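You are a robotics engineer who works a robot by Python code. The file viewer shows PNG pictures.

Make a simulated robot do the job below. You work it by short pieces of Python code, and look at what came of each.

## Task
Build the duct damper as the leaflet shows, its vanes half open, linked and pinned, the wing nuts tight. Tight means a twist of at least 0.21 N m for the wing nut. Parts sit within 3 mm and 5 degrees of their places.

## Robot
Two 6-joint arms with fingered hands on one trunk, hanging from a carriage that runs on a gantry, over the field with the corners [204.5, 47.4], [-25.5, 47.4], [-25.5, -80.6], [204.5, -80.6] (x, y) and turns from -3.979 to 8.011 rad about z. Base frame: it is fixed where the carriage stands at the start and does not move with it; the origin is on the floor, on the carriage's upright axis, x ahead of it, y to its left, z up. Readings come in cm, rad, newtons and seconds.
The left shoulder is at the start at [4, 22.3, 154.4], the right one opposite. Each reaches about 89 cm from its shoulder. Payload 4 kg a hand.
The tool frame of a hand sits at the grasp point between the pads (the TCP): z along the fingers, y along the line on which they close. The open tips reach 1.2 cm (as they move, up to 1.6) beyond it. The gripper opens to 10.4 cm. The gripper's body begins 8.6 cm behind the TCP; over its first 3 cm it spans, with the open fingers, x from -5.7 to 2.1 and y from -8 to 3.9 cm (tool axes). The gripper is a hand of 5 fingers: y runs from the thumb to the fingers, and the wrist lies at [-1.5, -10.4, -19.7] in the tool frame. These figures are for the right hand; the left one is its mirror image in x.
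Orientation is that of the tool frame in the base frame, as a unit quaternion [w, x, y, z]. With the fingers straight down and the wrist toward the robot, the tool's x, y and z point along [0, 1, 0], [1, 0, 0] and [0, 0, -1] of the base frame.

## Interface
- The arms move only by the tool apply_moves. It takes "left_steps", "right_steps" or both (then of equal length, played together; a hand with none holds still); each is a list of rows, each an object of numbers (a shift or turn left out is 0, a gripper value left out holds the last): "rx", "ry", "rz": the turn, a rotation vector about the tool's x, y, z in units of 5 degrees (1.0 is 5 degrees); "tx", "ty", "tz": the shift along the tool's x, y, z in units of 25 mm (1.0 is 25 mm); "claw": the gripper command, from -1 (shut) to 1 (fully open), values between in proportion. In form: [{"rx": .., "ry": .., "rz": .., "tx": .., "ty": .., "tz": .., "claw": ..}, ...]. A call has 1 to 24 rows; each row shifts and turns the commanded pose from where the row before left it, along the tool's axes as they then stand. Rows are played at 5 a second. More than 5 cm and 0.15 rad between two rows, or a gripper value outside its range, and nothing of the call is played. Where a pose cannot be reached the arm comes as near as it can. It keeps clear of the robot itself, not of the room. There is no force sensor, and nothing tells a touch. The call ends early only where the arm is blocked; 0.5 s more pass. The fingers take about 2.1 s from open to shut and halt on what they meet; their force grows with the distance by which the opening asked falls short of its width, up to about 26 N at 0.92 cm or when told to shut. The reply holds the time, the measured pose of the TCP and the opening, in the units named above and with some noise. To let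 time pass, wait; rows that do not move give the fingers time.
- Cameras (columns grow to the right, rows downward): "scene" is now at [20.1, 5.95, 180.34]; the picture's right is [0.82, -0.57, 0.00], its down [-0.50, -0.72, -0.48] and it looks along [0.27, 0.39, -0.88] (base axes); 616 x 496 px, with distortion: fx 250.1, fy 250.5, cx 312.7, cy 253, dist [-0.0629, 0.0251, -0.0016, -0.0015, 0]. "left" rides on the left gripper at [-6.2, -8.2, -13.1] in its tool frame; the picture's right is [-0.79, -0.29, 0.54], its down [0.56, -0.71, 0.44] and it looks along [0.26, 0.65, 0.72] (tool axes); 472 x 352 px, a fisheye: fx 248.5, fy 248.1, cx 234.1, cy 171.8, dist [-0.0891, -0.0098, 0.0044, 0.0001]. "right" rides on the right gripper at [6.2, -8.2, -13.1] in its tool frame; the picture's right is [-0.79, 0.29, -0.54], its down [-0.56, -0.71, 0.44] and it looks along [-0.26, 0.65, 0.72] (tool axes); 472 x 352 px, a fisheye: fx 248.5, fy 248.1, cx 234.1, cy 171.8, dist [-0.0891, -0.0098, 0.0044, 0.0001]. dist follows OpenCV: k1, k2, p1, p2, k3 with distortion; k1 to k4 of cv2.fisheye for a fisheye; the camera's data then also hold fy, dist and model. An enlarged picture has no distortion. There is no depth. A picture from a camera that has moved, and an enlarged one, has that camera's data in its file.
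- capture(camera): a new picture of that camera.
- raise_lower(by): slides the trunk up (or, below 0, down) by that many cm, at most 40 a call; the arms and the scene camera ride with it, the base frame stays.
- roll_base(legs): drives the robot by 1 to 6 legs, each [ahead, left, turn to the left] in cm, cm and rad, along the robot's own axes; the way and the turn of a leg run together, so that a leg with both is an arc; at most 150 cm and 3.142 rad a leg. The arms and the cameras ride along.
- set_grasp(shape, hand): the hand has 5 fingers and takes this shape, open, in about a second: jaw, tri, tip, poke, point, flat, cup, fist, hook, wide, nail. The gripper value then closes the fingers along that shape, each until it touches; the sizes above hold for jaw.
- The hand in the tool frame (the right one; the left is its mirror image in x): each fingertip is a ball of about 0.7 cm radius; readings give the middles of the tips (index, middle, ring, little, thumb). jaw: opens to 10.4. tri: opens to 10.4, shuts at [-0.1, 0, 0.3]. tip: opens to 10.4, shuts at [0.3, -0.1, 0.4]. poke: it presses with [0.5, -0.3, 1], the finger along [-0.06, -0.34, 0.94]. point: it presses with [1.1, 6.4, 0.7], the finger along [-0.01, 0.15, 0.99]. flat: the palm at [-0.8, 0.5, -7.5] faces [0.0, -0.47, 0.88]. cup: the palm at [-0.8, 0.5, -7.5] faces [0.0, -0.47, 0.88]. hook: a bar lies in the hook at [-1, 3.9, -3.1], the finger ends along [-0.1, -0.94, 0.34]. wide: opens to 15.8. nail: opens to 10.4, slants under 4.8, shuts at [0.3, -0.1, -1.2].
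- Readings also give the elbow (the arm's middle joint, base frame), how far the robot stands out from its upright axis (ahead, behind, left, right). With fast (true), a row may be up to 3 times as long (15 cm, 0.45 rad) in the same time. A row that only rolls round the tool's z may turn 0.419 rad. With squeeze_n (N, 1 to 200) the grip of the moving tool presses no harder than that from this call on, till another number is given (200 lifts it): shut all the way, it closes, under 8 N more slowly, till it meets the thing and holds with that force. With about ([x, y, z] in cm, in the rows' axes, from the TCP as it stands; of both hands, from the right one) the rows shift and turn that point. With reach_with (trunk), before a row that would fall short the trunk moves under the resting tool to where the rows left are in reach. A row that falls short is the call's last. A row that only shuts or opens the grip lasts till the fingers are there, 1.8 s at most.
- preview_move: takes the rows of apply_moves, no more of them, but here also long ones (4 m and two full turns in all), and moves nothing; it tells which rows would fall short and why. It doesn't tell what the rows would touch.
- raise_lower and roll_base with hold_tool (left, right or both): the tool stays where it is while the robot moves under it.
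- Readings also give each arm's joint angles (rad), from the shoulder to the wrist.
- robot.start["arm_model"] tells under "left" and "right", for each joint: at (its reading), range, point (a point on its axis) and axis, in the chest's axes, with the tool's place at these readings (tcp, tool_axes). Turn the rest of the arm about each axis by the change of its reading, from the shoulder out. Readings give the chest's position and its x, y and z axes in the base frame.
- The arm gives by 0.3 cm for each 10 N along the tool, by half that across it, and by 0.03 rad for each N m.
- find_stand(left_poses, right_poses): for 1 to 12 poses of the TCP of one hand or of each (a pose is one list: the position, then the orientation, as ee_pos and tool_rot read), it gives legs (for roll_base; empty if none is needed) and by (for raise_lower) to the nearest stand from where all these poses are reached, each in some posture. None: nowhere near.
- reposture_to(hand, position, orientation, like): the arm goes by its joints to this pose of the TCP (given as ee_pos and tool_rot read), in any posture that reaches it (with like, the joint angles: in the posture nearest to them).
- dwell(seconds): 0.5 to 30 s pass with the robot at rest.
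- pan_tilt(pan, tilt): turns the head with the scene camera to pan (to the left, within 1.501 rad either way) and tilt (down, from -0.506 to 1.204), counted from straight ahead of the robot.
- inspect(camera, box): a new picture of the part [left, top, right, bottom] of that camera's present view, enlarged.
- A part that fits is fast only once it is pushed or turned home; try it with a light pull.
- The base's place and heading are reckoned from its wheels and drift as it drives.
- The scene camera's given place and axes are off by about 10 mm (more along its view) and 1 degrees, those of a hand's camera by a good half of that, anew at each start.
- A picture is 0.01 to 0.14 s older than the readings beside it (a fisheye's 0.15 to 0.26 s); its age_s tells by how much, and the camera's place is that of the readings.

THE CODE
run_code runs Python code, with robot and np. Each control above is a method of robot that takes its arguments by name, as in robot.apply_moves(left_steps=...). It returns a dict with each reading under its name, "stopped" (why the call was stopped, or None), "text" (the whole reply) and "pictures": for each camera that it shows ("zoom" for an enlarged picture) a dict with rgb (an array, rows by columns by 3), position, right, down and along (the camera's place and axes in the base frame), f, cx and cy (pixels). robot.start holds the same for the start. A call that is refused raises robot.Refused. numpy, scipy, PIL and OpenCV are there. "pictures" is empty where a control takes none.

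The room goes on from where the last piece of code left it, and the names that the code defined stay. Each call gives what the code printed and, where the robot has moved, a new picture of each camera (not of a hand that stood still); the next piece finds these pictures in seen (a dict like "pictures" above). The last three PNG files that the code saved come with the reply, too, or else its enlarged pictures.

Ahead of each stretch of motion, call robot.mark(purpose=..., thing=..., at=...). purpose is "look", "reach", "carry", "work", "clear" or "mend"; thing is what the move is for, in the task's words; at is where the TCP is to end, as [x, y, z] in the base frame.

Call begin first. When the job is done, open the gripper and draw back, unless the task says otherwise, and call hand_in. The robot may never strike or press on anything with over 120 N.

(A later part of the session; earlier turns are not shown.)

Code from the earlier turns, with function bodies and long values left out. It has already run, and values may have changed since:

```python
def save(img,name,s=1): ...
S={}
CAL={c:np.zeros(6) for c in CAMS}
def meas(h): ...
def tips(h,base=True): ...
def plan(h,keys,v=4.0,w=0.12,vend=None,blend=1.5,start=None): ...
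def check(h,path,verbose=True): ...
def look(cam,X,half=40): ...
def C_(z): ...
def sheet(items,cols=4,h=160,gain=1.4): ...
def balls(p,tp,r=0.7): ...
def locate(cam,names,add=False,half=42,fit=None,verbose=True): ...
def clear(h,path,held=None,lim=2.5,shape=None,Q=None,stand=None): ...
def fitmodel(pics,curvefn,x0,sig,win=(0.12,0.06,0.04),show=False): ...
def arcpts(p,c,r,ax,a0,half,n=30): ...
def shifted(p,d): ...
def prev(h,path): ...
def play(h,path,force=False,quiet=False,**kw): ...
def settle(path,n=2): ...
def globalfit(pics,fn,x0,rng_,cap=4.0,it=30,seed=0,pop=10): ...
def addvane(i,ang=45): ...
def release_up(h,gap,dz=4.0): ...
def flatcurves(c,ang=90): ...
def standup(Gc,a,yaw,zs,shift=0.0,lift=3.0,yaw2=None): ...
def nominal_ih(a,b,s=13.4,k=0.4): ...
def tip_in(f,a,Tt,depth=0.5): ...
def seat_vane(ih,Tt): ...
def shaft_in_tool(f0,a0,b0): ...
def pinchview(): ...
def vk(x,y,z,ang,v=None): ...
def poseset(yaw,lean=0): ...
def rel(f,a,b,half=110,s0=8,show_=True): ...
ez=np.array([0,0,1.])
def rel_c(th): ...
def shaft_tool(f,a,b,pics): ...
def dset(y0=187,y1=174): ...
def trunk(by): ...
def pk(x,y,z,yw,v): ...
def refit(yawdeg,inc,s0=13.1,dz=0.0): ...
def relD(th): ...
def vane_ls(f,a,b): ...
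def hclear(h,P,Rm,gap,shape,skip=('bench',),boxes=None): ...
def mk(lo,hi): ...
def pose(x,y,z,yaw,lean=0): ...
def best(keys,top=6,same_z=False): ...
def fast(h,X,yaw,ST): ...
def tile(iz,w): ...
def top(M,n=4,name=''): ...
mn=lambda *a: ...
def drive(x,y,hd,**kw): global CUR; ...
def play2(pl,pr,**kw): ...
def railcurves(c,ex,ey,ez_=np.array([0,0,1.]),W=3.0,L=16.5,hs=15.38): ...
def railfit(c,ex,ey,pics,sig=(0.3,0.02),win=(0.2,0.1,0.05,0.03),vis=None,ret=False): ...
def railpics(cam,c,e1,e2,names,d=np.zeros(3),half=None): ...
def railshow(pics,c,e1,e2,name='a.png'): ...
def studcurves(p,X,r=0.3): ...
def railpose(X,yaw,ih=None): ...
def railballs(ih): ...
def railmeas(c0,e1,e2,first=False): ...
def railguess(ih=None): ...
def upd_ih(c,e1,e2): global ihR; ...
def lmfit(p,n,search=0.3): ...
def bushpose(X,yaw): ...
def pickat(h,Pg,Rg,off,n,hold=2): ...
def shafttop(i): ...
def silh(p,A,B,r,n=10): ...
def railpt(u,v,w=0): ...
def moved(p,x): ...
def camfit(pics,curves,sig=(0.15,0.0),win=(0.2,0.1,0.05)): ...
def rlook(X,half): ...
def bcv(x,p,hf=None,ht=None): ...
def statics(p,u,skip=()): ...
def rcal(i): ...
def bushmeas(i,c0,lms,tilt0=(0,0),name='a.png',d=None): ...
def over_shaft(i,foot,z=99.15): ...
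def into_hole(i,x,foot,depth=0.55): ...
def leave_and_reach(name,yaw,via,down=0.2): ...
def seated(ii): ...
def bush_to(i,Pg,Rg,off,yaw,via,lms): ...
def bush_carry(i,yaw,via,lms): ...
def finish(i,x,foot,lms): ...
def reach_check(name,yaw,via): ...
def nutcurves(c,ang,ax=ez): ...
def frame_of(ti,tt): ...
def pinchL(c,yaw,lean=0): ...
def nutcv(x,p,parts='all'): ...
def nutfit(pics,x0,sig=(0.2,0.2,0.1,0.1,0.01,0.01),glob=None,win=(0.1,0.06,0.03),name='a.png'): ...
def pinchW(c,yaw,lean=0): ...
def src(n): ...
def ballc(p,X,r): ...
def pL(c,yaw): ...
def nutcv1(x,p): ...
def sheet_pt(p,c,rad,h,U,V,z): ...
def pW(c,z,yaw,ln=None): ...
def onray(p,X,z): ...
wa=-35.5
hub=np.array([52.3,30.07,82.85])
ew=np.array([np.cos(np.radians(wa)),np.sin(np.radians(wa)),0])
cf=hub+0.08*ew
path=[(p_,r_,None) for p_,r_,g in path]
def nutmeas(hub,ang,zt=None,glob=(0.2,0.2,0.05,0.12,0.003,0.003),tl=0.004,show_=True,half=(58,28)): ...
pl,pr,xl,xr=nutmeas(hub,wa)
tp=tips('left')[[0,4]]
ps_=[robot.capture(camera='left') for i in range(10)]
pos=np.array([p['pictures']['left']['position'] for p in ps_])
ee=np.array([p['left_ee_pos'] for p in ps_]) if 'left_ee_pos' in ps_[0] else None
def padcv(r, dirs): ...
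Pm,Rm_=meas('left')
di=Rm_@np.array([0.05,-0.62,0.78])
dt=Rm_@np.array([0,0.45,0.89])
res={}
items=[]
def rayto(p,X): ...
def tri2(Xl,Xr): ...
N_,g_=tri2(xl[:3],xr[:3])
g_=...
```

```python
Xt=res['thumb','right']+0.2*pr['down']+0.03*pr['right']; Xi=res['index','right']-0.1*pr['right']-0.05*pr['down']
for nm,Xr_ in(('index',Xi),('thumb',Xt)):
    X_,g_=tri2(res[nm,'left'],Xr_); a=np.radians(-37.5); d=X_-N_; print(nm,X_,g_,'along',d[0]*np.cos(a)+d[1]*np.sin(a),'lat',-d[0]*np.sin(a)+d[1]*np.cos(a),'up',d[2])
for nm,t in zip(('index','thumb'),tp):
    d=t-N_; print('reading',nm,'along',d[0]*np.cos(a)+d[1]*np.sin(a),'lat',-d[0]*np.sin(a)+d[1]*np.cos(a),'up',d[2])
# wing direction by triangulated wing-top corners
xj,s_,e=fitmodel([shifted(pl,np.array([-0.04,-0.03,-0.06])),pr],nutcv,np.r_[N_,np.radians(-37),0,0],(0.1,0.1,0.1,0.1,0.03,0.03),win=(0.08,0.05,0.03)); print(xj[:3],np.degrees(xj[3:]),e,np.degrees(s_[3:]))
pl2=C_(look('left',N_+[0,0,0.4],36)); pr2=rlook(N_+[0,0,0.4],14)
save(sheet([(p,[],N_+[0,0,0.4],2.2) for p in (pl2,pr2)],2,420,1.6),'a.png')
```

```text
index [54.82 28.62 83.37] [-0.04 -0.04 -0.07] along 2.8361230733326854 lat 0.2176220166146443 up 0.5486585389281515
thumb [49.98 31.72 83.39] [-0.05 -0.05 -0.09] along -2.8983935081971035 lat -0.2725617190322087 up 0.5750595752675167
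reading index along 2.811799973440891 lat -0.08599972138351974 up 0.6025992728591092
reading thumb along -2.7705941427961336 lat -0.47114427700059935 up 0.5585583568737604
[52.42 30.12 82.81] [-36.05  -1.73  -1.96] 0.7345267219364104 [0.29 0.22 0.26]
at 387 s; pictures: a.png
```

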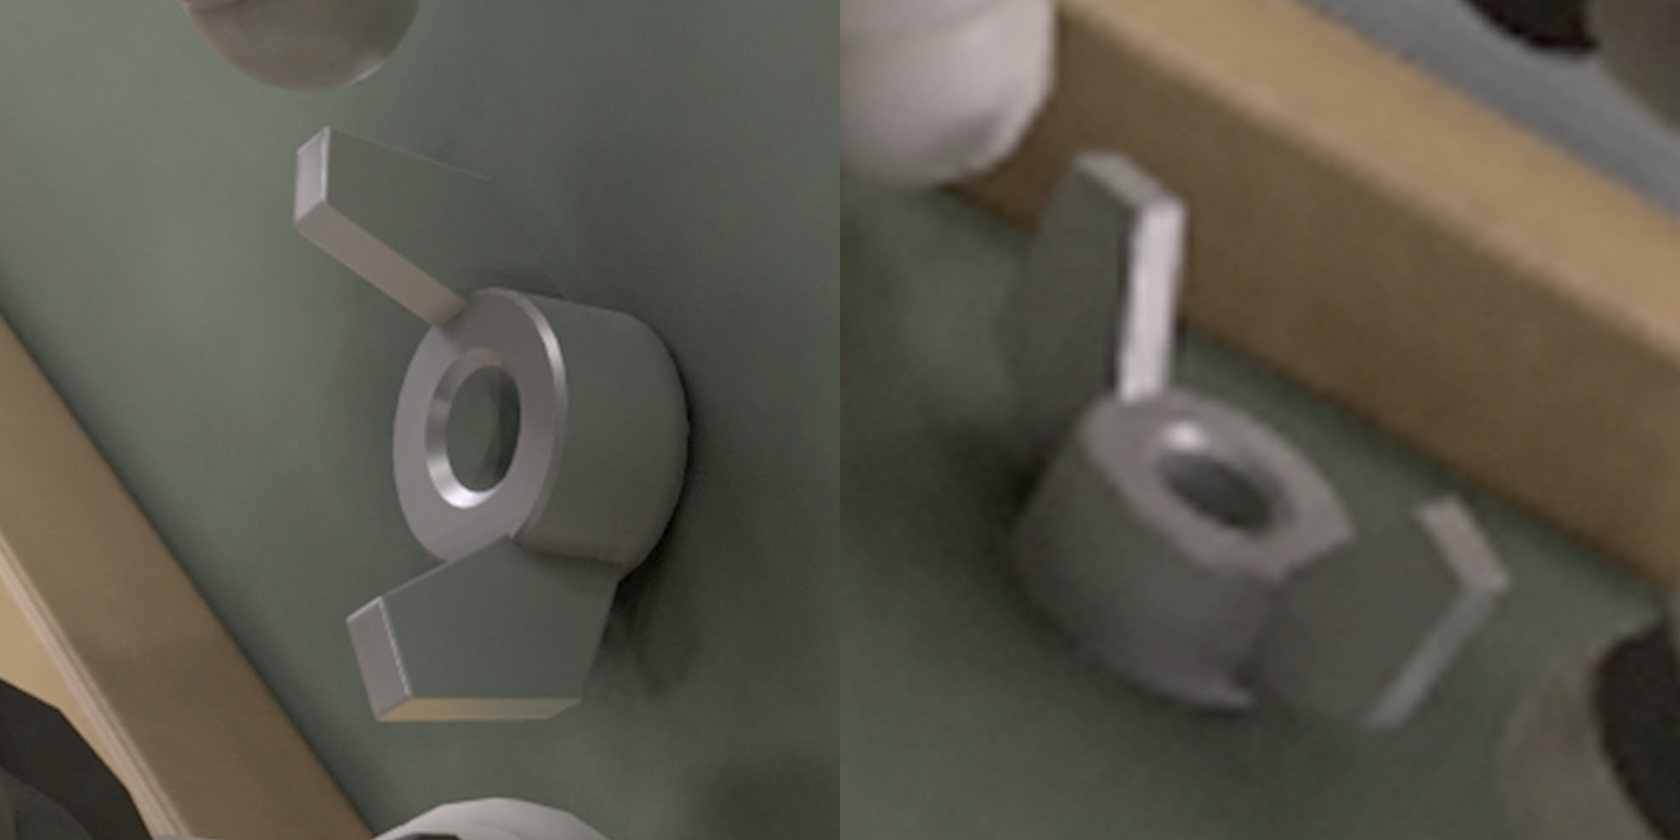

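```python
nl=np.array([-ew[1],ew[0],0]); cf2=cf-0.04*nl; wa=-36.5
P1_,R1_=pW(cf2,83.15,wa,22)
path=[(P1_,R1_,None),(P1_,R1_,None),(P1_,R1_,0)]+[(P1_,R1_,None)]*3
play('left',path,squeeze_n=7); print(S['left_fingertips'])
pl,pr,xl,xr=nutmeas(N_,wa)
tp=tips('left')[[0,4]]; print(tp)
save(sheet([(p,[X for X,_ in nutcv(x_,p)],hub+[0,0,0.3],3.4) for p,x_ in((pl,xl),(pr,xr))],2,420),'a.png')
```

```text
left t 389.5 P [52.53 30.37 83.76] dP [0.1  0.18 0.15] dR [-0.06  0.06 -0.21] gap 2.8 chest z 147.0
[[-0.67, 2.05, 0.38], [1.12, -0.35, -5.66], [2.76, -0.57, -6.35], [4.34, -0.83, -6.88], [0.08, -2.14, 0.25]]
left [52.63 30.17 82.82] [-36.8    0.14  -3.28] 0.91 1.01
right [52.53 30.18 82.82] [-38.62   0.15  -2.13] 0.96 0.61
[[54.16 28.97 83.35]
 [50.73 31.49 83.37]]
at 390 s; pictures: scene, left, a.png
```

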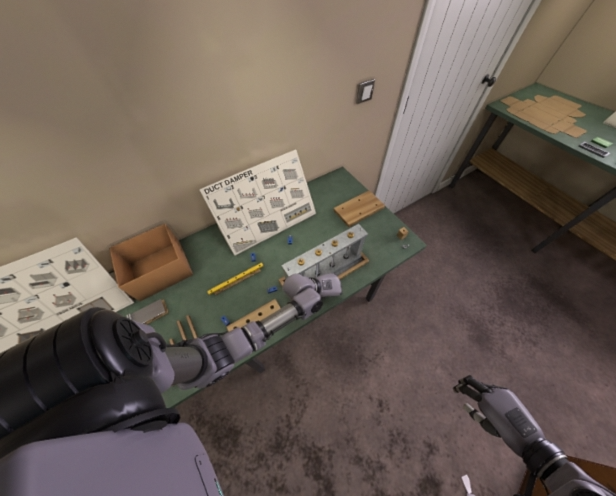

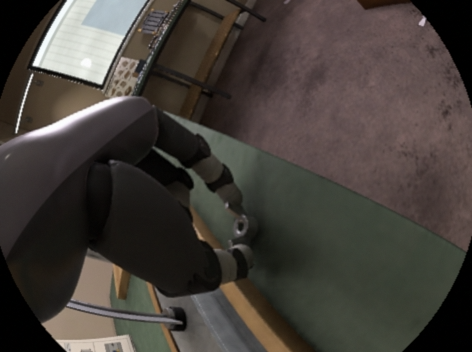

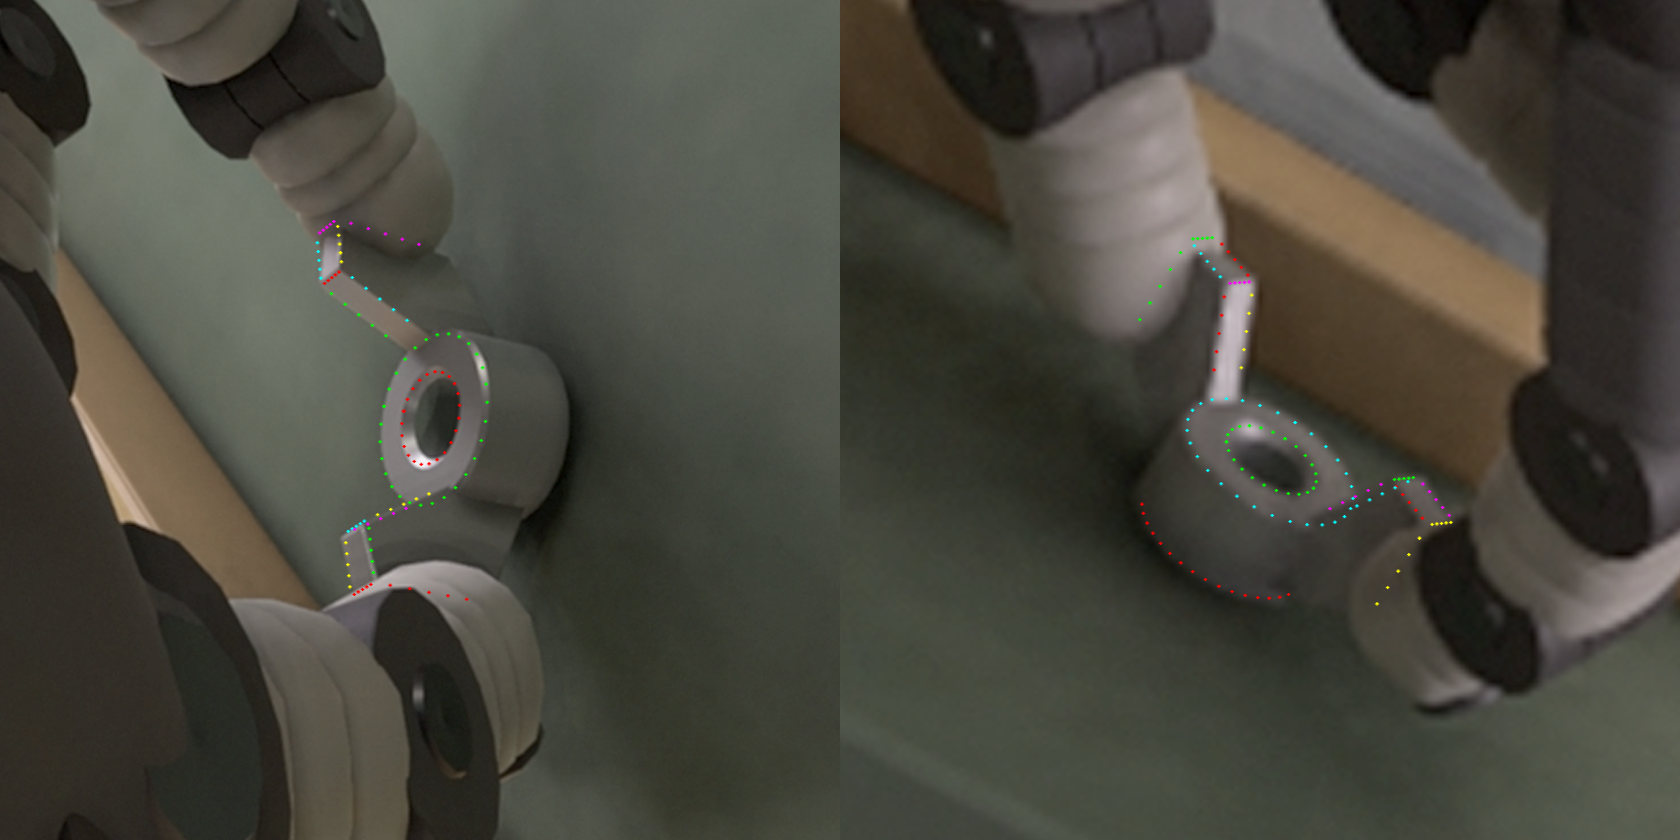

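```python
def camframe(p,x):
    Rc=np.array([p['right'],p['down'],p['along']]); ax=np.array([x[4],x[5],1.]); ax/=np.linalg.norm(ax); e=np.array([np.cos(x[3]),np.sin(x[3]),0]); e-=ax*(e@ax)
    return Rc@(x[:3]-p['position']),Rc@ax,Rc@e/np.linalg.norm(e)
def fromcam(p,ih):
    Rc=np.array([p['right'],p['down'],p['along']]); c=p['position']+Rc.T@ih[0]; ax=Rc.T@ih[1]; e=Rc.T@ih[2]; ax=ax/ax[2]; e=e-ax*e[2]
    return np.r_[c,np.arctan2(e[1],e[0]),ax[0],ax[1]]
ih0=camframe(pl,xl); xl0=xl.copy(); xr0=xr.copy(); pl0=pl
SLp=np.array([40.67,39.10,100.16])
robot.mark(purpose='carry',thing='wing nut to the left stud',at=[float(v) for v in pW(SLp,101.6,70)[0]])
path=[(*pW(cf2+[0,-d_*0.3,0],83.15+d_,wa+d_*2,22),None) for d_ in(0.3,0.8,1.3)]
play('left',settle(path,2)); print(S['left_fingertips'])
g=fromcam(C_(look('left',hub,50)),ih0)
pl=C_(look('left',g[:3],58)); pr=rlook(g[:3],28)
xl,s_,e=fitmodel([pl],nutcv,g,(0.05,0.05,0.05,0.05,0.05,0.05),win=(0.1,0.05,0.03)); ih1=camframe(pl,xl); print(ih0,ih1,e,sep='\n')
save(sheet([(p,[X for X,_ in nutcv(x_,p)],g[:3]+[0,0,0.3],3.4) for p,x_ in((pl,g),(pr,g+xr0-xl0))],2,420),'a.png')
```

```text
left t 390.9 P [52.47 29.79 84.99] dP [ 0.05 -0.01  0.08] dR [-0.17  0.08 -0.46] gap 2.87 chest z 147.0
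[[-0.67, 2.05, 0.38], [1.03, -0.16, -5.89], [2.69, -0.36, -6.59], [4.25, -0.72, -7.07], [0.03, -2.1, 0.35]]
(array([ 0.37,  3.48, 15.33]), array([-0.79, -0.31, -0.53]), array([-0.1 , -0.78,  0.62]))
(array([ 0.41,  3.5 , 15.35]), array([-0.79, -0.29, -0.54]), array([-0.13, -0.78,  0.61]))
0.8196750810904736
at 391 s; pictures: scene, left, a.png
```

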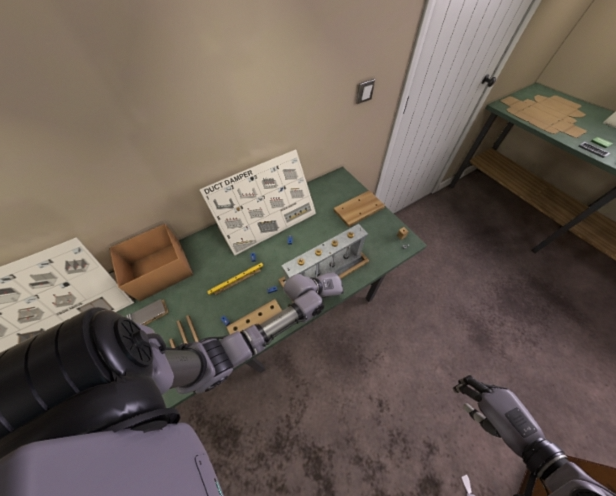

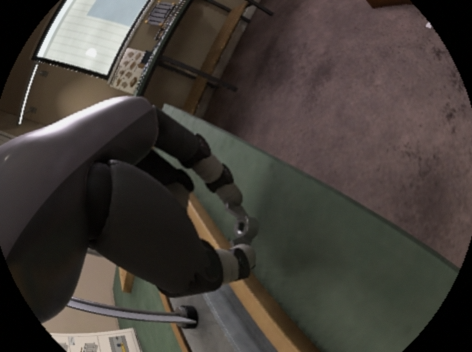

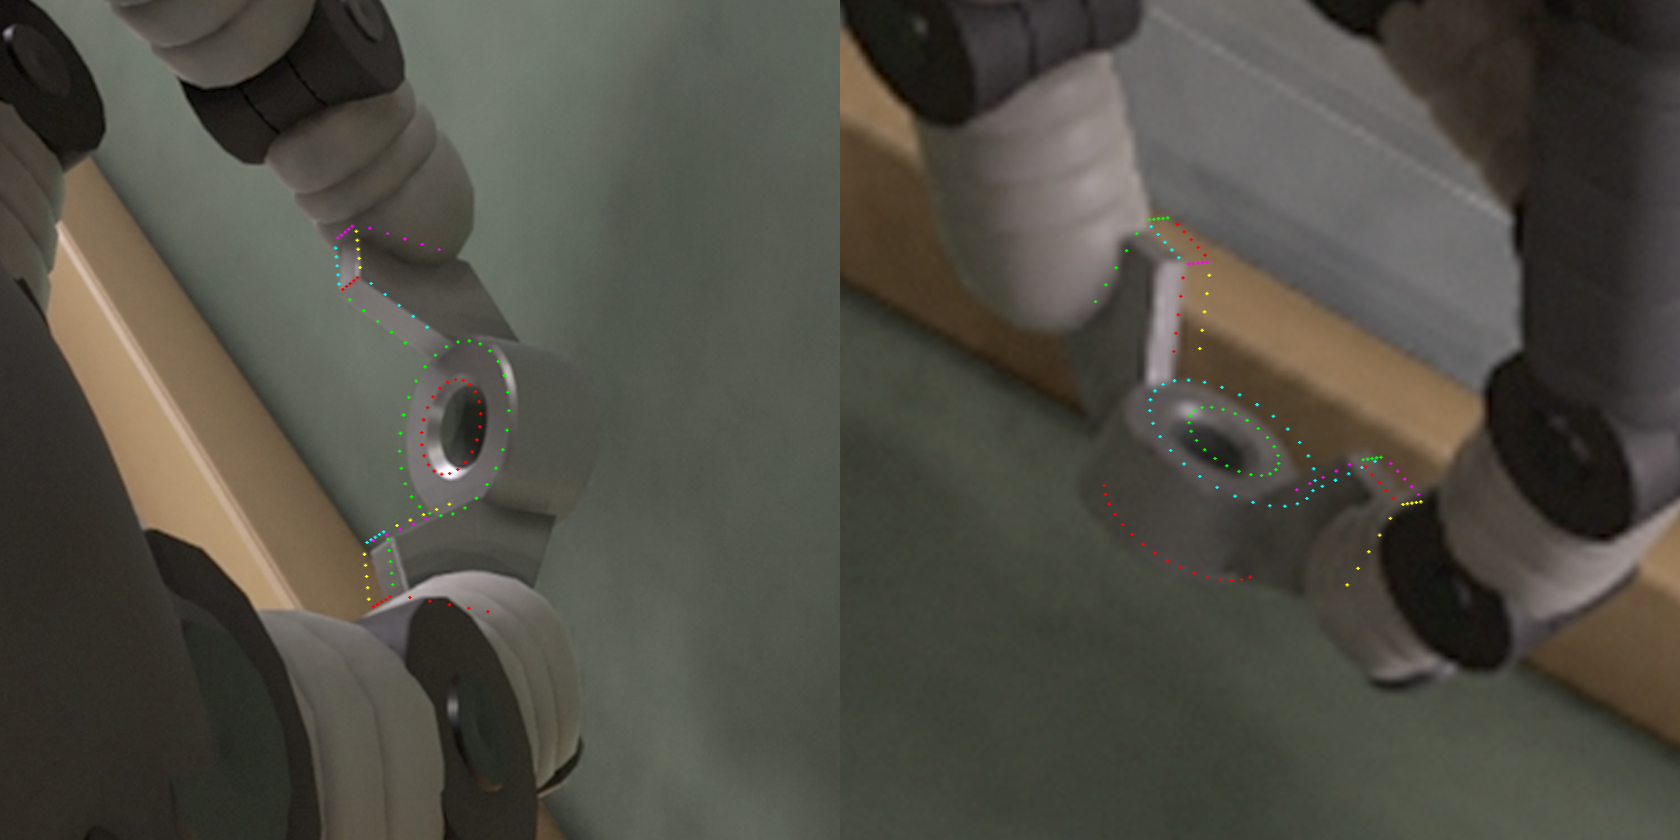

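```python
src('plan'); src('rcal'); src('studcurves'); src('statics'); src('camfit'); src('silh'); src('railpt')
keys=[pW([50.8,28.6],90,-16),pW([46.5,29.3],98.5,18),pW([42.3,33.5],103.4,50),pW(SLp,102.9,68),pW(SLp,102.25,68)]
path=plan('left',keys,v=3.5,w=0.13)
print(check('left',path)); clear('left',path,lim=3); print(prev('left',path))
```

```text
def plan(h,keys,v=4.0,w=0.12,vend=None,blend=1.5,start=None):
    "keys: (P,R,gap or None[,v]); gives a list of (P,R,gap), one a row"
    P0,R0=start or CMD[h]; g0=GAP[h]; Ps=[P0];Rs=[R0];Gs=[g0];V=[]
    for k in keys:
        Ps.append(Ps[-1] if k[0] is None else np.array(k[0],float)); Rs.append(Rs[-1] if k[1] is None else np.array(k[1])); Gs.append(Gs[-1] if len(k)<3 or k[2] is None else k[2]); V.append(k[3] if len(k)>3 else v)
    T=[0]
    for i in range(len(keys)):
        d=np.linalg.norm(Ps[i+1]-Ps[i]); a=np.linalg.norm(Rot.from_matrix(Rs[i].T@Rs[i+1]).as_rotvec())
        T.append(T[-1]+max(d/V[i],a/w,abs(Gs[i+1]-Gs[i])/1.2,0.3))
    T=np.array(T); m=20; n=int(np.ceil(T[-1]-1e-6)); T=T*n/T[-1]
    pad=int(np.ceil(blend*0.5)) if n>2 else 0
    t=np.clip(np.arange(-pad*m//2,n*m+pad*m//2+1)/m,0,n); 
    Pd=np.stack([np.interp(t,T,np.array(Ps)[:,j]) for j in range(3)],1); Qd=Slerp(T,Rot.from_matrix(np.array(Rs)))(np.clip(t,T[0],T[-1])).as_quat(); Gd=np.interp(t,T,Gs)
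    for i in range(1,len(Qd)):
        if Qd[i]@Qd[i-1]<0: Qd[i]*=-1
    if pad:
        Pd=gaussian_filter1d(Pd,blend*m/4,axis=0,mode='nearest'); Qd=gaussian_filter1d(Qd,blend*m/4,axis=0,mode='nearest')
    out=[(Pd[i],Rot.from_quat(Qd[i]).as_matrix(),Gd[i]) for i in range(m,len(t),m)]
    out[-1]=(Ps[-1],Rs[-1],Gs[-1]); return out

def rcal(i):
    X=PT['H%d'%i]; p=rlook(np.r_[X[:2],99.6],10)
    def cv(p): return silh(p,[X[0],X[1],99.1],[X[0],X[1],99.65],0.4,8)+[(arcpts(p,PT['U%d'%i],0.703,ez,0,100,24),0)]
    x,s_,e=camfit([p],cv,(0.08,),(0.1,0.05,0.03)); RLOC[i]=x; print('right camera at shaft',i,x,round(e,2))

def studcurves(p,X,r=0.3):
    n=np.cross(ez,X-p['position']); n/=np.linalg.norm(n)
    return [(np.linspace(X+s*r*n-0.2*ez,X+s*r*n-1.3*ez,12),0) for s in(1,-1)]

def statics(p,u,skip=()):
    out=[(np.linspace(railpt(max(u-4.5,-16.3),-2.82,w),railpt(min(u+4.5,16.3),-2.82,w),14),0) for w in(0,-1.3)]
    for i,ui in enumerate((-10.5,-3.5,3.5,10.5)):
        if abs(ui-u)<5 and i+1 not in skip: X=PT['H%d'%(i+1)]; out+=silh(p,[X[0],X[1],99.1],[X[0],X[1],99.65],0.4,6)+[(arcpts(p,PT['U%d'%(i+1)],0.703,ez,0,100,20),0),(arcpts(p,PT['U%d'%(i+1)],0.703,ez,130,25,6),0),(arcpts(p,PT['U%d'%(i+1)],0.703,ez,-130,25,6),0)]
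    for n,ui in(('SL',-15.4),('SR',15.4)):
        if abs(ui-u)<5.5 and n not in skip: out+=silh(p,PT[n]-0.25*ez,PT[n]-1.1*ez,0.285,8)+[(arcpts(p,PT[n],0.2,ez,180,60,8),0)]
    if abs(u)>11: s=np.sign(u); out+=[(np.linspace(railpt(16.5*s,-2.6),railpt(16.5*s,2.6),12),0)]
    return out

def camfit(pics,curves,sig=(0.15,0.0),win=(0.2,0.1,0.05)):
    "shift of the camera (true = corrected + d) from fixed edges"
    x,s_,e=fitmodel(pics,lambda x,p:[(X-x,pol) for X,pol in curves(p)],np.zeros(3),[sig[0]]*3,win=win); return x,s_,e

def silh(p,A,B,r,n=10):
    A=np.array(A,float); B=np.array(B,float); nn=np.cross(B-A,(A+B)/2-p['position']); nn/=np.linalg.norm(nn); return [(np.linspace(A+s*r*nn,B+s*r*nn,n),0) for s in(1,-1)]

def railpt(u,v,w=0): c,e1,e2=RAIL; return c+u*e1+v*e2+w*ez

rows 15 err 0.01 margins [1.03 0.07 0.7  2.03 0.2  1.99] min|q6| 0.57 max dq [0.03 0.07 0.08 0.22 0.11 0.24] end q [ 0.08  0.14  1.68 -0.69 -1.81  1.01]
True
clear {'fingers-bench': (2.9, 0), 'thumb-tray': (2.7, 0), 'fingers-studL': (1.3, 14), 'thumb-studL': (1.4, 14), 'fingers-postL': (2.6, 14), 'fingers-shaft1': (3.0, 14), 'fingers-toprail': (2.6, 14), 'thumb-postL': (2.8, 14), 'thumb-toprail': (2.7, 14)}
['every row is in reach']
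at 391 s; pictures: scene
```

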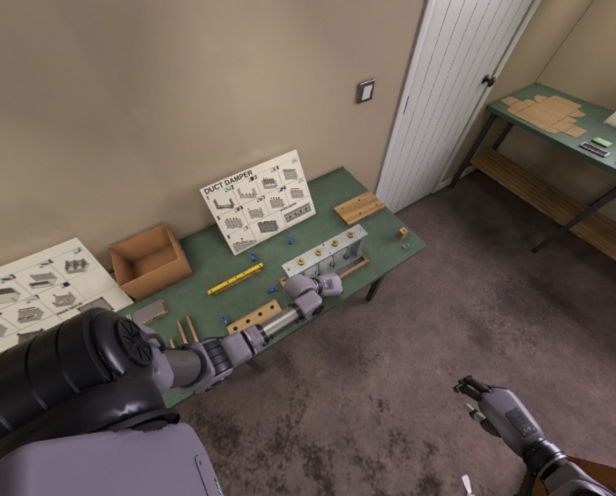

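```python
keys=[pW([50.8,28.8],90,-18),pW([46.5,30.0],98.5,12),pW([42.3,34.5],103.4,46),pW(SLp,102.9,68),pW(SLp,102.25,68)]
path=settle([(p_,r_,None) for p_,r_,g in plan('left',keys,v=3.5,w=0.13)],2)
print(check('left',path)); clear('left',path,lim=2.5)
play('left',path); print(S['left_fingertips'])
g=fromcam(C_(look('left',SLp+[0,0,1.5],50)),ih1); print(g[:3],np.degrees(g[3:]))
pl=C_(look('left',SLp+[0,0,0.9],62)); pr=rlook(SLp+[0,0,0.9],20)
save(sheet([(p,[X for X,_ in nutcv(g,p)]+[X for X,_ in studcurves(p,SLp)],SLp+[0,0,0.9],3.4) for p in(pl,pr)],2,420),'a.png')
```

```text
rows 17 err 0.01 margins [1.02 0.11 0.67 2.08 0.2  1.99] min|q6| 0.58 max dq [0.04 0.05 0.09 0.22 0.11 0.24] end q [ 0.08  0.14  1.68 -0.69 -1.81  1.01]
True
clear {'fingers-studL': (1.3, 16), 'thumb-studL': (1.4, 16)}
left t 394.3 P [ 40.52  39.45 102.65] dP [ 0.06  0.32 -0.06] dR [-0.68 -0.02 -0.42] gap 2.81 chest z 147.0
[[-0.67, 2.05, 0.38], [1.03, -0.16, -5.89], [2.69, -0.36, -6.59], [4.25, -0.72, -7.07], [0.12, -2.02, 0.28]]
[ 40.57  39.56 101.75] [68.3   2.44  0.47]
at 394 s; pictures: scene, left, a.png
```

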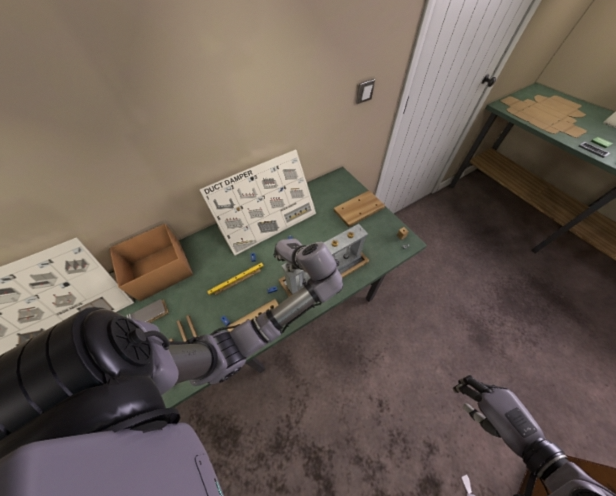

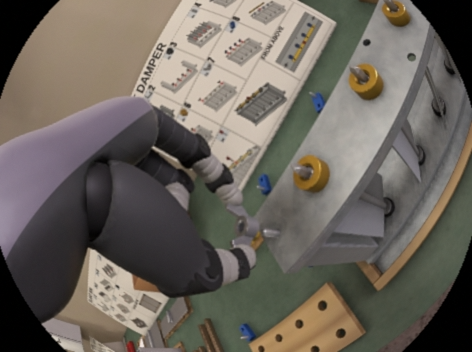

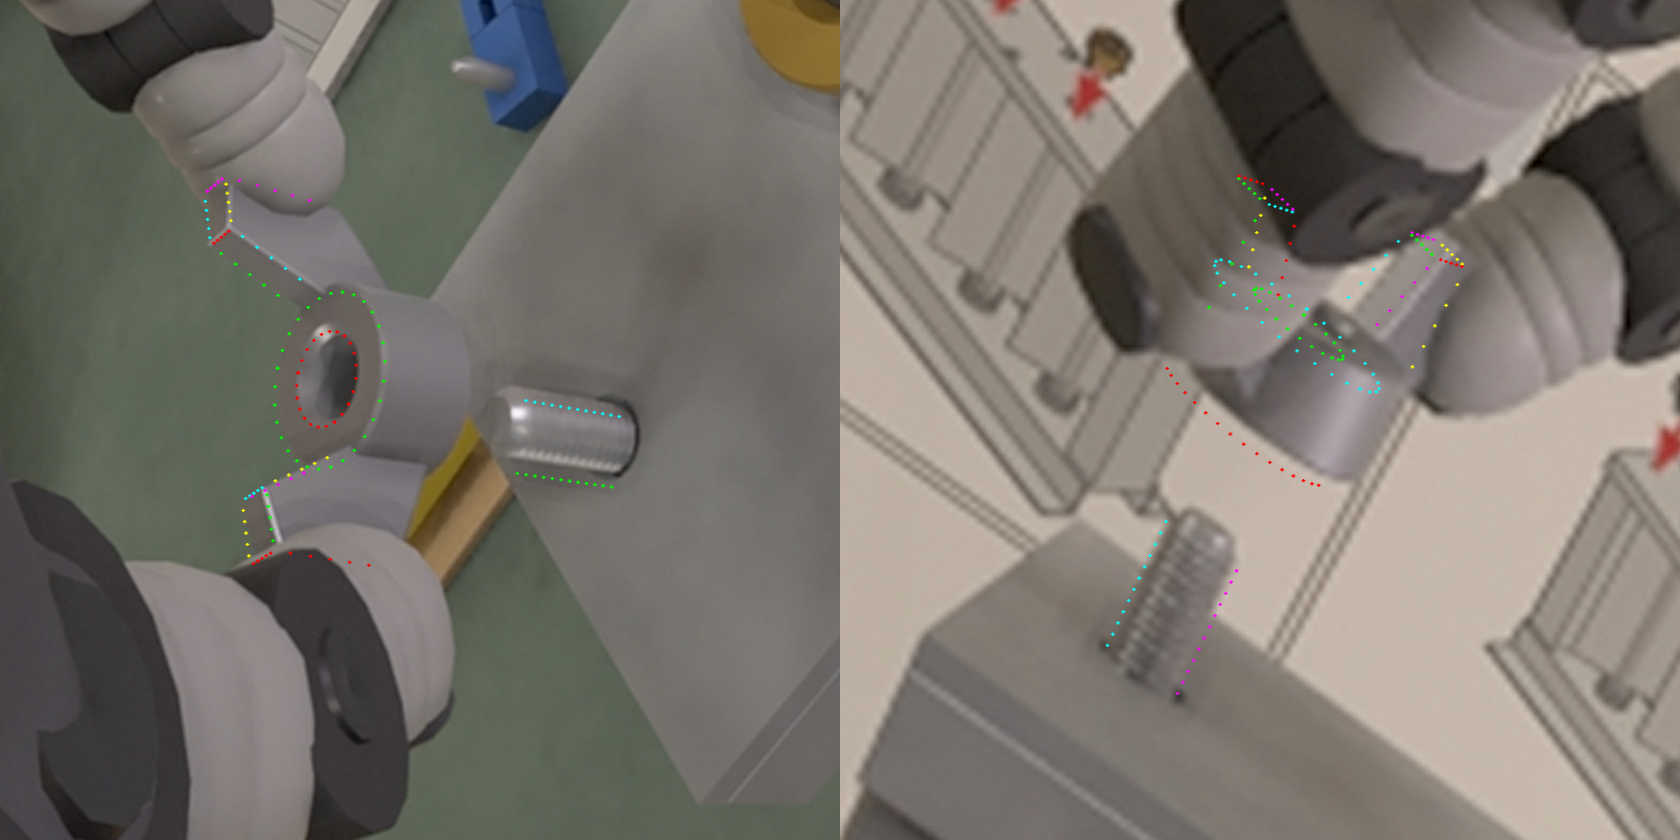

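```python
def studcv(Sx,top=True):
    def cv(p):
        o=silh(p,Sx-0.3*ez,Sx-1.15*ez,0.29,10)+[(arcpts(p,np.r_[Sx[:2],98.84],0.335,ez,0,80,14),0)]
        if top: o+=[(arcpts(p,Sx,0.17,ez,180,70,8),0)]
        return o
    return cv
def studcam(p,Sx,top=True):
    cv=studcv(Sx,top); f=lambda x,p:[(X-x,pol) for X,pol in cv(p)]
    x,sc=globalfit([p],f,np.zeros(3),np.array([0.25,0.25,0.2])); v=Sx-p['position']; v/=np.linalg.norm(v); x=x-v*(x@v)
    x,s_,e=fitmodel([p],f,x,[0.1]*3,win=(0.06,0.04)); x=x-v*(x@v); print('stud',p['cam'],x,round(sc,2),round(e,2)); return x
dl=studcam(pl,SLp); dr=studcam(pr,SLp)
pls=shifted(pl,dl); prs=shifted(pr,dr)
def nutcvh(x,p):
    c=x[:3]; ax=np.array([x[4],x[5],1.]); ax/=np.linalg.norm(ax); o=nutcv(x,p)
    base=[(arcpts(p,c-0.88*ax,0.73,ax,0,70,20),0)]+silh(p,c-0.1*ax,c-0.8*ax,0.725,6)
    if p['cam']=='right': return base+[(arcpts(p,c,0.7,ax,0,70,14),0)]
    return o+base[:1]
g2=g+np.r_[dl,0,0,0]
x,sc=globalfit([pls,prs],nutcvh,g2,np.array([0.2,0.2,0.2,0.03,0.06,0.06])); print(x[:3],np.degrees(x[3:]),sc)
x,s_,e=fitmodel([pls,prs],nutcvh,x,(0.1,0.1,0.1,0.05,0.05,0.05),win=(0.06,0.04)); print(x[:3],np.degrees(x[3:]),e)
save(sheet([(p,[X for X,_ in nutcvh(x,p)]+[X for X,_ in studcv(SLp)(p)],SLp+[0,0,0.7],2.6) for p in(pls,prs)],2,420),'a.png')
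```

```text
stud left [-0.05 -0.13 -0.08] 0.99 0.37
stud right [-0.    0.    0.01] 0.95 0.59
[ 40.72  39.25 101.87] [68.02 -0.37  1.32] 0.8554950552348384
[ 40.78  39.15 101.97] [70.21 -0.29  1.11] 0.7683846498684979
at 394 s; pictures: a.png
```

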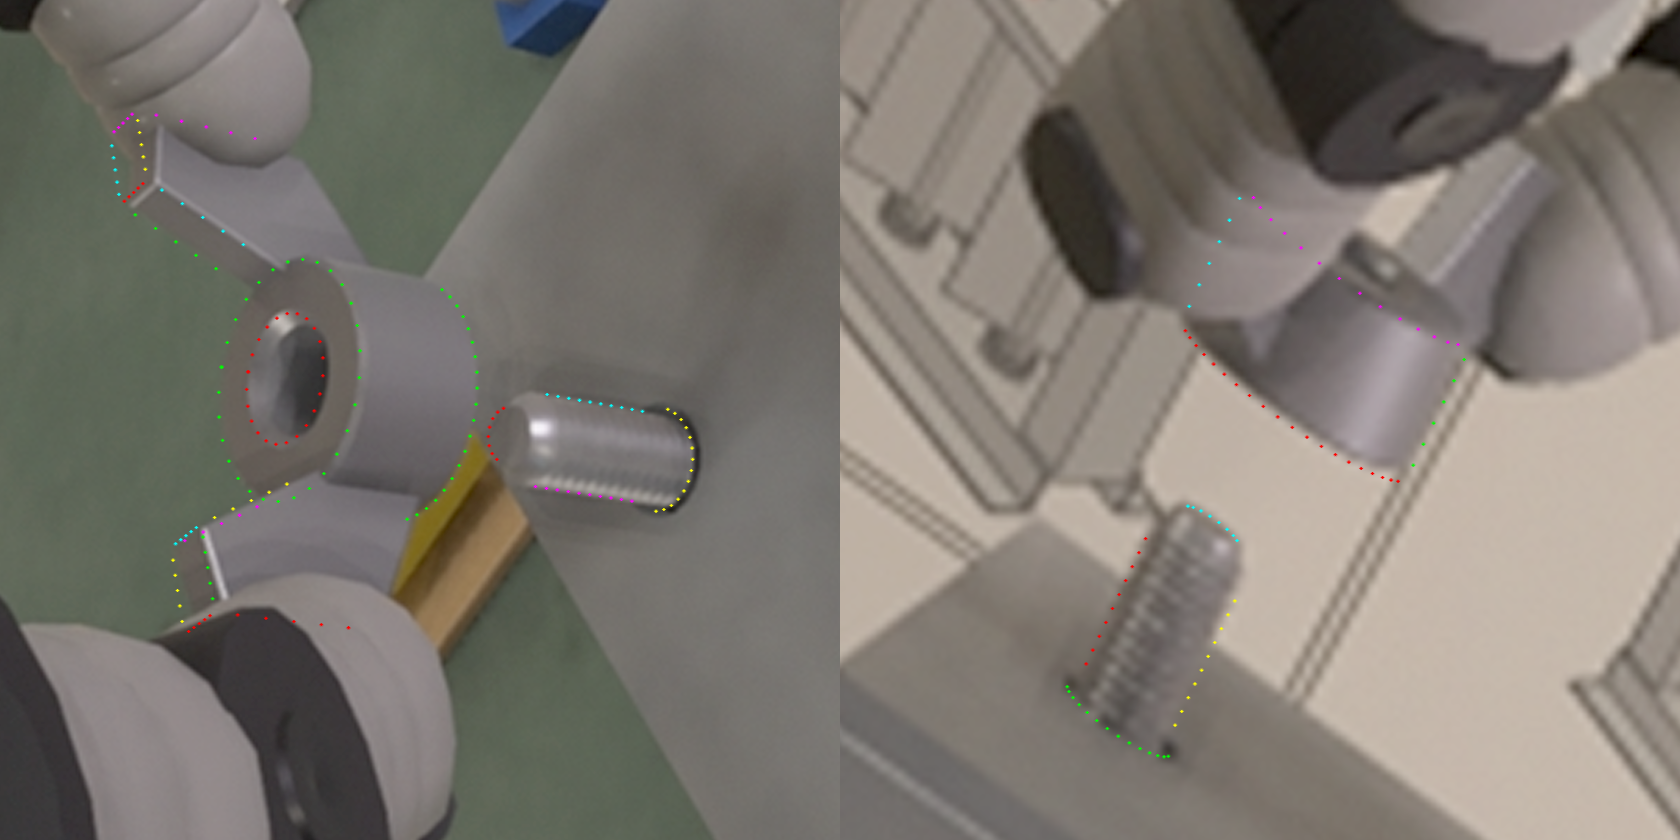

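```python
d3,it=locate('left','V1 V2 UMF UMB')
v=SLp-pl['position']; v/=np.linalg.norm(v); print('left view',v,'along-view part',d3@v,'across',d3-v*(d3@v),dl)
dl2=dl+v*(d3@v)
pl=C_(look('left',g[:3]-[0,0,0.3],42)); pls=shifted(pl,dl2); pr=rlook(SLp+[0,0,0.7],9); prs=shifted(pr,studcam(pr,SLp))
g2=g+np.r_[dl2,0,0,0]
xl,s_,e=fitmodel([pls],lambda x,p:nutcvh(x,p),g2,(0.1,0.1,0.1,0.05,0.05,0.05),win=(0.1,0.06,0.04)); print('left only',xl[:3],np.degrees(xl[3:]),e,g2[:3])
ps=C_(look('scene',SLp+[0,0,0.9],10))
save(np.hstack([sheet([(pls,[X for X,_ in nutcvh(xl,pls)],xl[:3],2.2),(prs,[X for X,_ in nutcvh(xl,prs)]+[X for X,_ in studcv(SLp)(prs)],SLp+[0,0,0.8],1.7)],2,380),sheet([(ps,[],SLp+[0,0,0.9],4)],1,380)]),'a.png')
```

```text
locate left [ 0.01 -0.16  0.03] sd [0.01 0.02 0.03] res {'V1': 0.036, 'V2': 0.024, 'UMF': 0.041, 'UMB': 0.015}
left view [-0.47  0.58 -0.67] along-view part -0.12094069596138975 across [-0.05 -0.09 -0.05] [-0.05 -0.13 -0.08]
stud right [0.01 0.   0.01] 0.95 0.61
left only [ 40.62  39.34 101.76] [68.98  1.42  0.62] 0.8460107447896588 [ 40.58  39.37 101.75]
at 394 s; pictures: none, as the robot has not moved
```

View /tmp/a.png

```text
The path /tmp/a.png does not exist. Please provide a valid path.
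```

```python
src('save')
save(sheet([(pls,[X for X,_ in nutcvh(xl,pls)],xl[:3],2.2),(prs,[X for X,_ in nutcvh(xl,prs)]+[X for X,_ in studcv(SLp)(prs)],SLp+[0,0,0.8],1.7)],2,400),'b.png')
save(sheet([(ps,[],SLp+[0,0,0.9],4)],1,300),'c.png')
```

```text
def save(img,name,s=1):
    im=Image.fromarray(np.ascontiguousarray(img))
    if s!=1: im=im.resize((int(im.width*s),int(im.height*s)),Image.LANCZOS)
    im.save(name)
at 394 s; pictures: b.png, c.png
```

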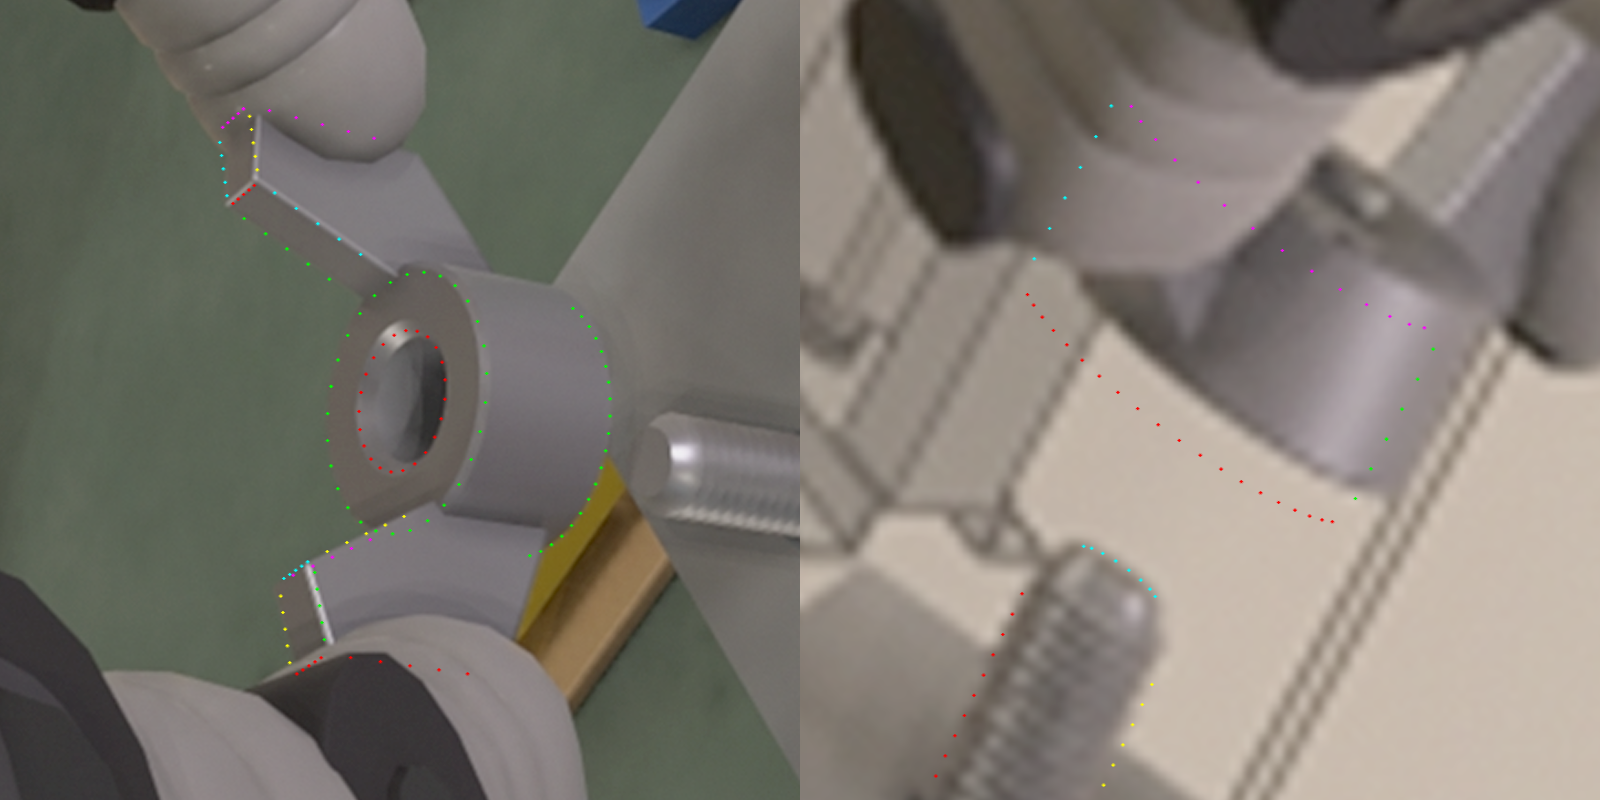

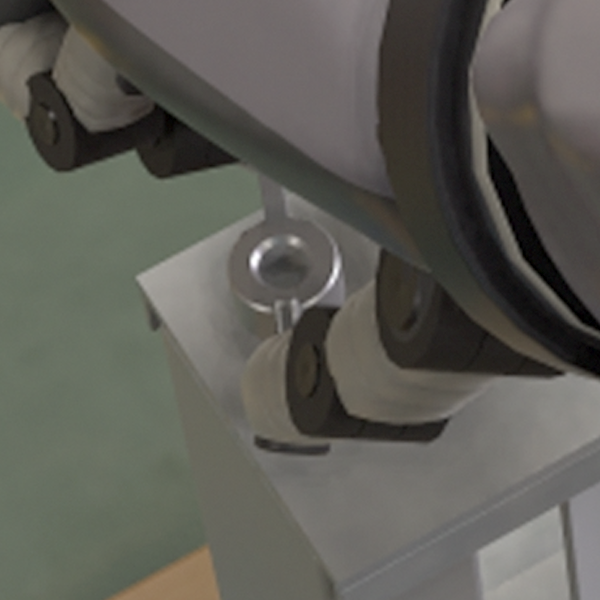

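```python
def railend(s):
    def cv(p):
        return [(np.linspace(railpt(16.5*s,-2.6),railpt(16.5*s,-0.9),8),0),(np.linspace(railpt(16.5*s,1.2),railpt(16.5*s,2.6),8),0),(np.linspace(railpt(16.3*s,-2.82),railpt(13.2*s,-2.82),12),0),(np.linspace(railpt(16.3*s,2.82),railpt(15.0*s,2.82),6),0)]
    return cv
def edgecam(p,cv,X,r=0.35):
    f=lambda x,p:[(Y-x,pol) for Y,pol in cv(p)]
    x,sc=globalfit([p],f,np.zeros(3),np.array([r,r,0.01])); x,s_,e=fitmodel([p],f,x,[0.1,0.1,0.005],win=(0.1,0.06)); print('edges',p['cam'],x,round(sc,2),round(e,2)); return x
ds=edgecam(ps,railend(-1),SLp); pss=shifted(ps,ds)
def nutcv3(x,p):
    c=x[:3]; ax=np.array([x[4],x[5],1.]); ax/=np.linalg.norm(ax)
    if p['cam']=='scene': return [(arcpts(p,c,0.385,ax,0,180,24),0),(arcpts(p,c-0.02*ax,0.71,ax,0,180,30),0)]
    if p['cam']=='right': return [(arcpts(p,c-0.88*ax,0.72,ax,0,70,20),0),silh(p,c-0.1*ax,c-0.8*ax,0.72,8)[0],silh(p,c-0.1*ax,c-0.8*ax,0.72,8)[1],(arcpts(p,c,0.7,ax,0,70,14),0)]
    return nutcvh(x,p)
x=np.r_[40.75,39.2,101.93,xl[3],0,0]
x,sc=globalfit([pls,prs,pss],nutcv3,x,np.array([0.15,0.15,0.15,0.02,0.04,0.04])); print(x[:3],np.degrees(x[3:]),sc)
x,s_,e=fitmodel([pls,prs,pss],nutcv3,x,(0.1,0.1,0.1,0.05,0.05,0.05),win=(0.06,0.04)); print(x[:3],np.degrees(x[3:]),e)
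save(sheet([(pls,[X for X,_ in nutcv3(x,pls)],x[:3],2.2),(prs,[X for X,_ in nutcv3(x,prs)],SLp+[0,0,0.8],1.7),(pss,[X for X,_ in nutcv3(x,pss)+railend(-1)(pss)],SLp,3.6)],3,290),'b.png')
```

```text
edges scene [0.17 0.05 0.01] 0.92 0.5
[ 40.71  39.28 101.89] [67.95 -1.5  -0.49] 0.8111462682952107
[ 40.7   39.26 101.87] [68.43 -1.26  0.68] 0.9878788642035031
at 394 s; pictures: b.png
```

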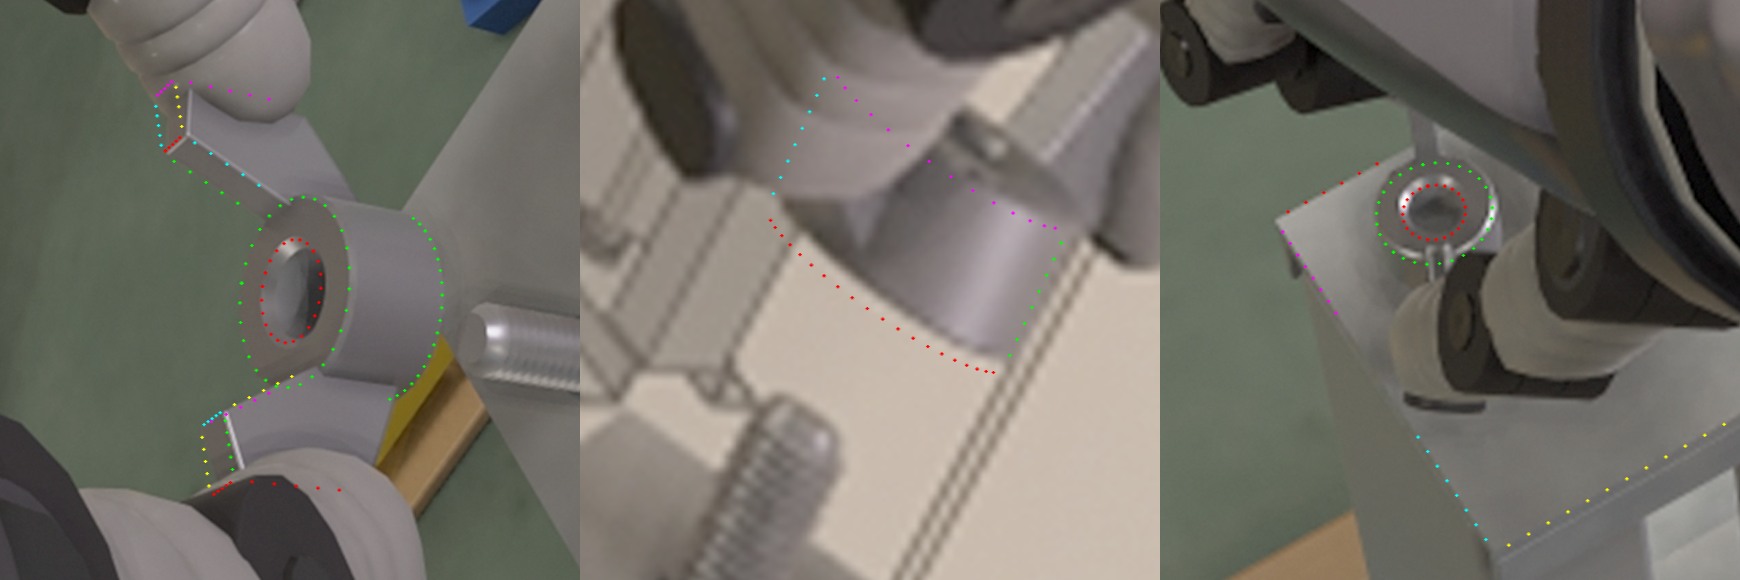

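```python
cN=SLp+np.array([-0.06,-0.13,0]); zN=102.25-0.72
path=[(*pW(SLp+np.array([-0.06,-0.13,0])*min(1,1.6*t),102.25-0.72*t,68),None) for t in(0.5,1)]
play('left',settle(path,2))
def nut3(x0,Sx,side=-1,name='b.png',scene=True,glob=(0.15,0.15,0.12,0.03,0.03,0.03),top=False):
    pl=C_(look('left',x0[:3]-[0,0,0.6],52)); pr=rlook(Sx+[0,0,0.3],10); pics=[shifted(pl,studcam(pl,Sx,top)),shifted(pr,studcam(pr,Sx,top))]
    if scene: ps=C_(look('scene',Sx+[0,0,0.5],10)); pics.append(shifted(ps,edgecam(ps,railend(side),Sx)))
    x,sc=globalfit(pics,nutcv3,np.array(x0,float),np.array(glob)); x,s_,e=fitmodel(pics,nutcv3,x,(0.1,0.1,0.1,0.05,0.05,0.05),win=(0.06,0.04)); print('nut-stud',x[:3]-Sx-[0,0,0.9],np.degrees(x[3:]),round(sc,2),round(e,2))
    save(sheet([(p,[X for X,_ in nutcv3(x,p)+(studcv(Sx,top)(p) if p['cam']!='scene' else [])],Sx+[0,0,0.4],r) for p,r in zip(pics,(2.3,1.8,2.4))],3,290),name); return x,pics
x,pics=nut3(np.r_[SLp[:2],101.22,x[3:]],SLp)
```

```text
left t 395.2 P [ 40.49  39.07 101.99] dP [ 0.09  0.07 -0.  ] dR [-0.58  0.09 -0.55] gap 2.76 chest z 147.0
stud left [-0.09 -0.09 -0.02] 1.0 0.5
stud right [-0.02  0.01  0.03] 0.95 0.38
edges scene [0.16 0.07 0.  ] 0.92 0.61
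nut-stud [-0.05 -0.02  0.22] [69.08  0.74  0.98] 0.85 0.95
at 395 s; pictures: scene, left, b.png
```

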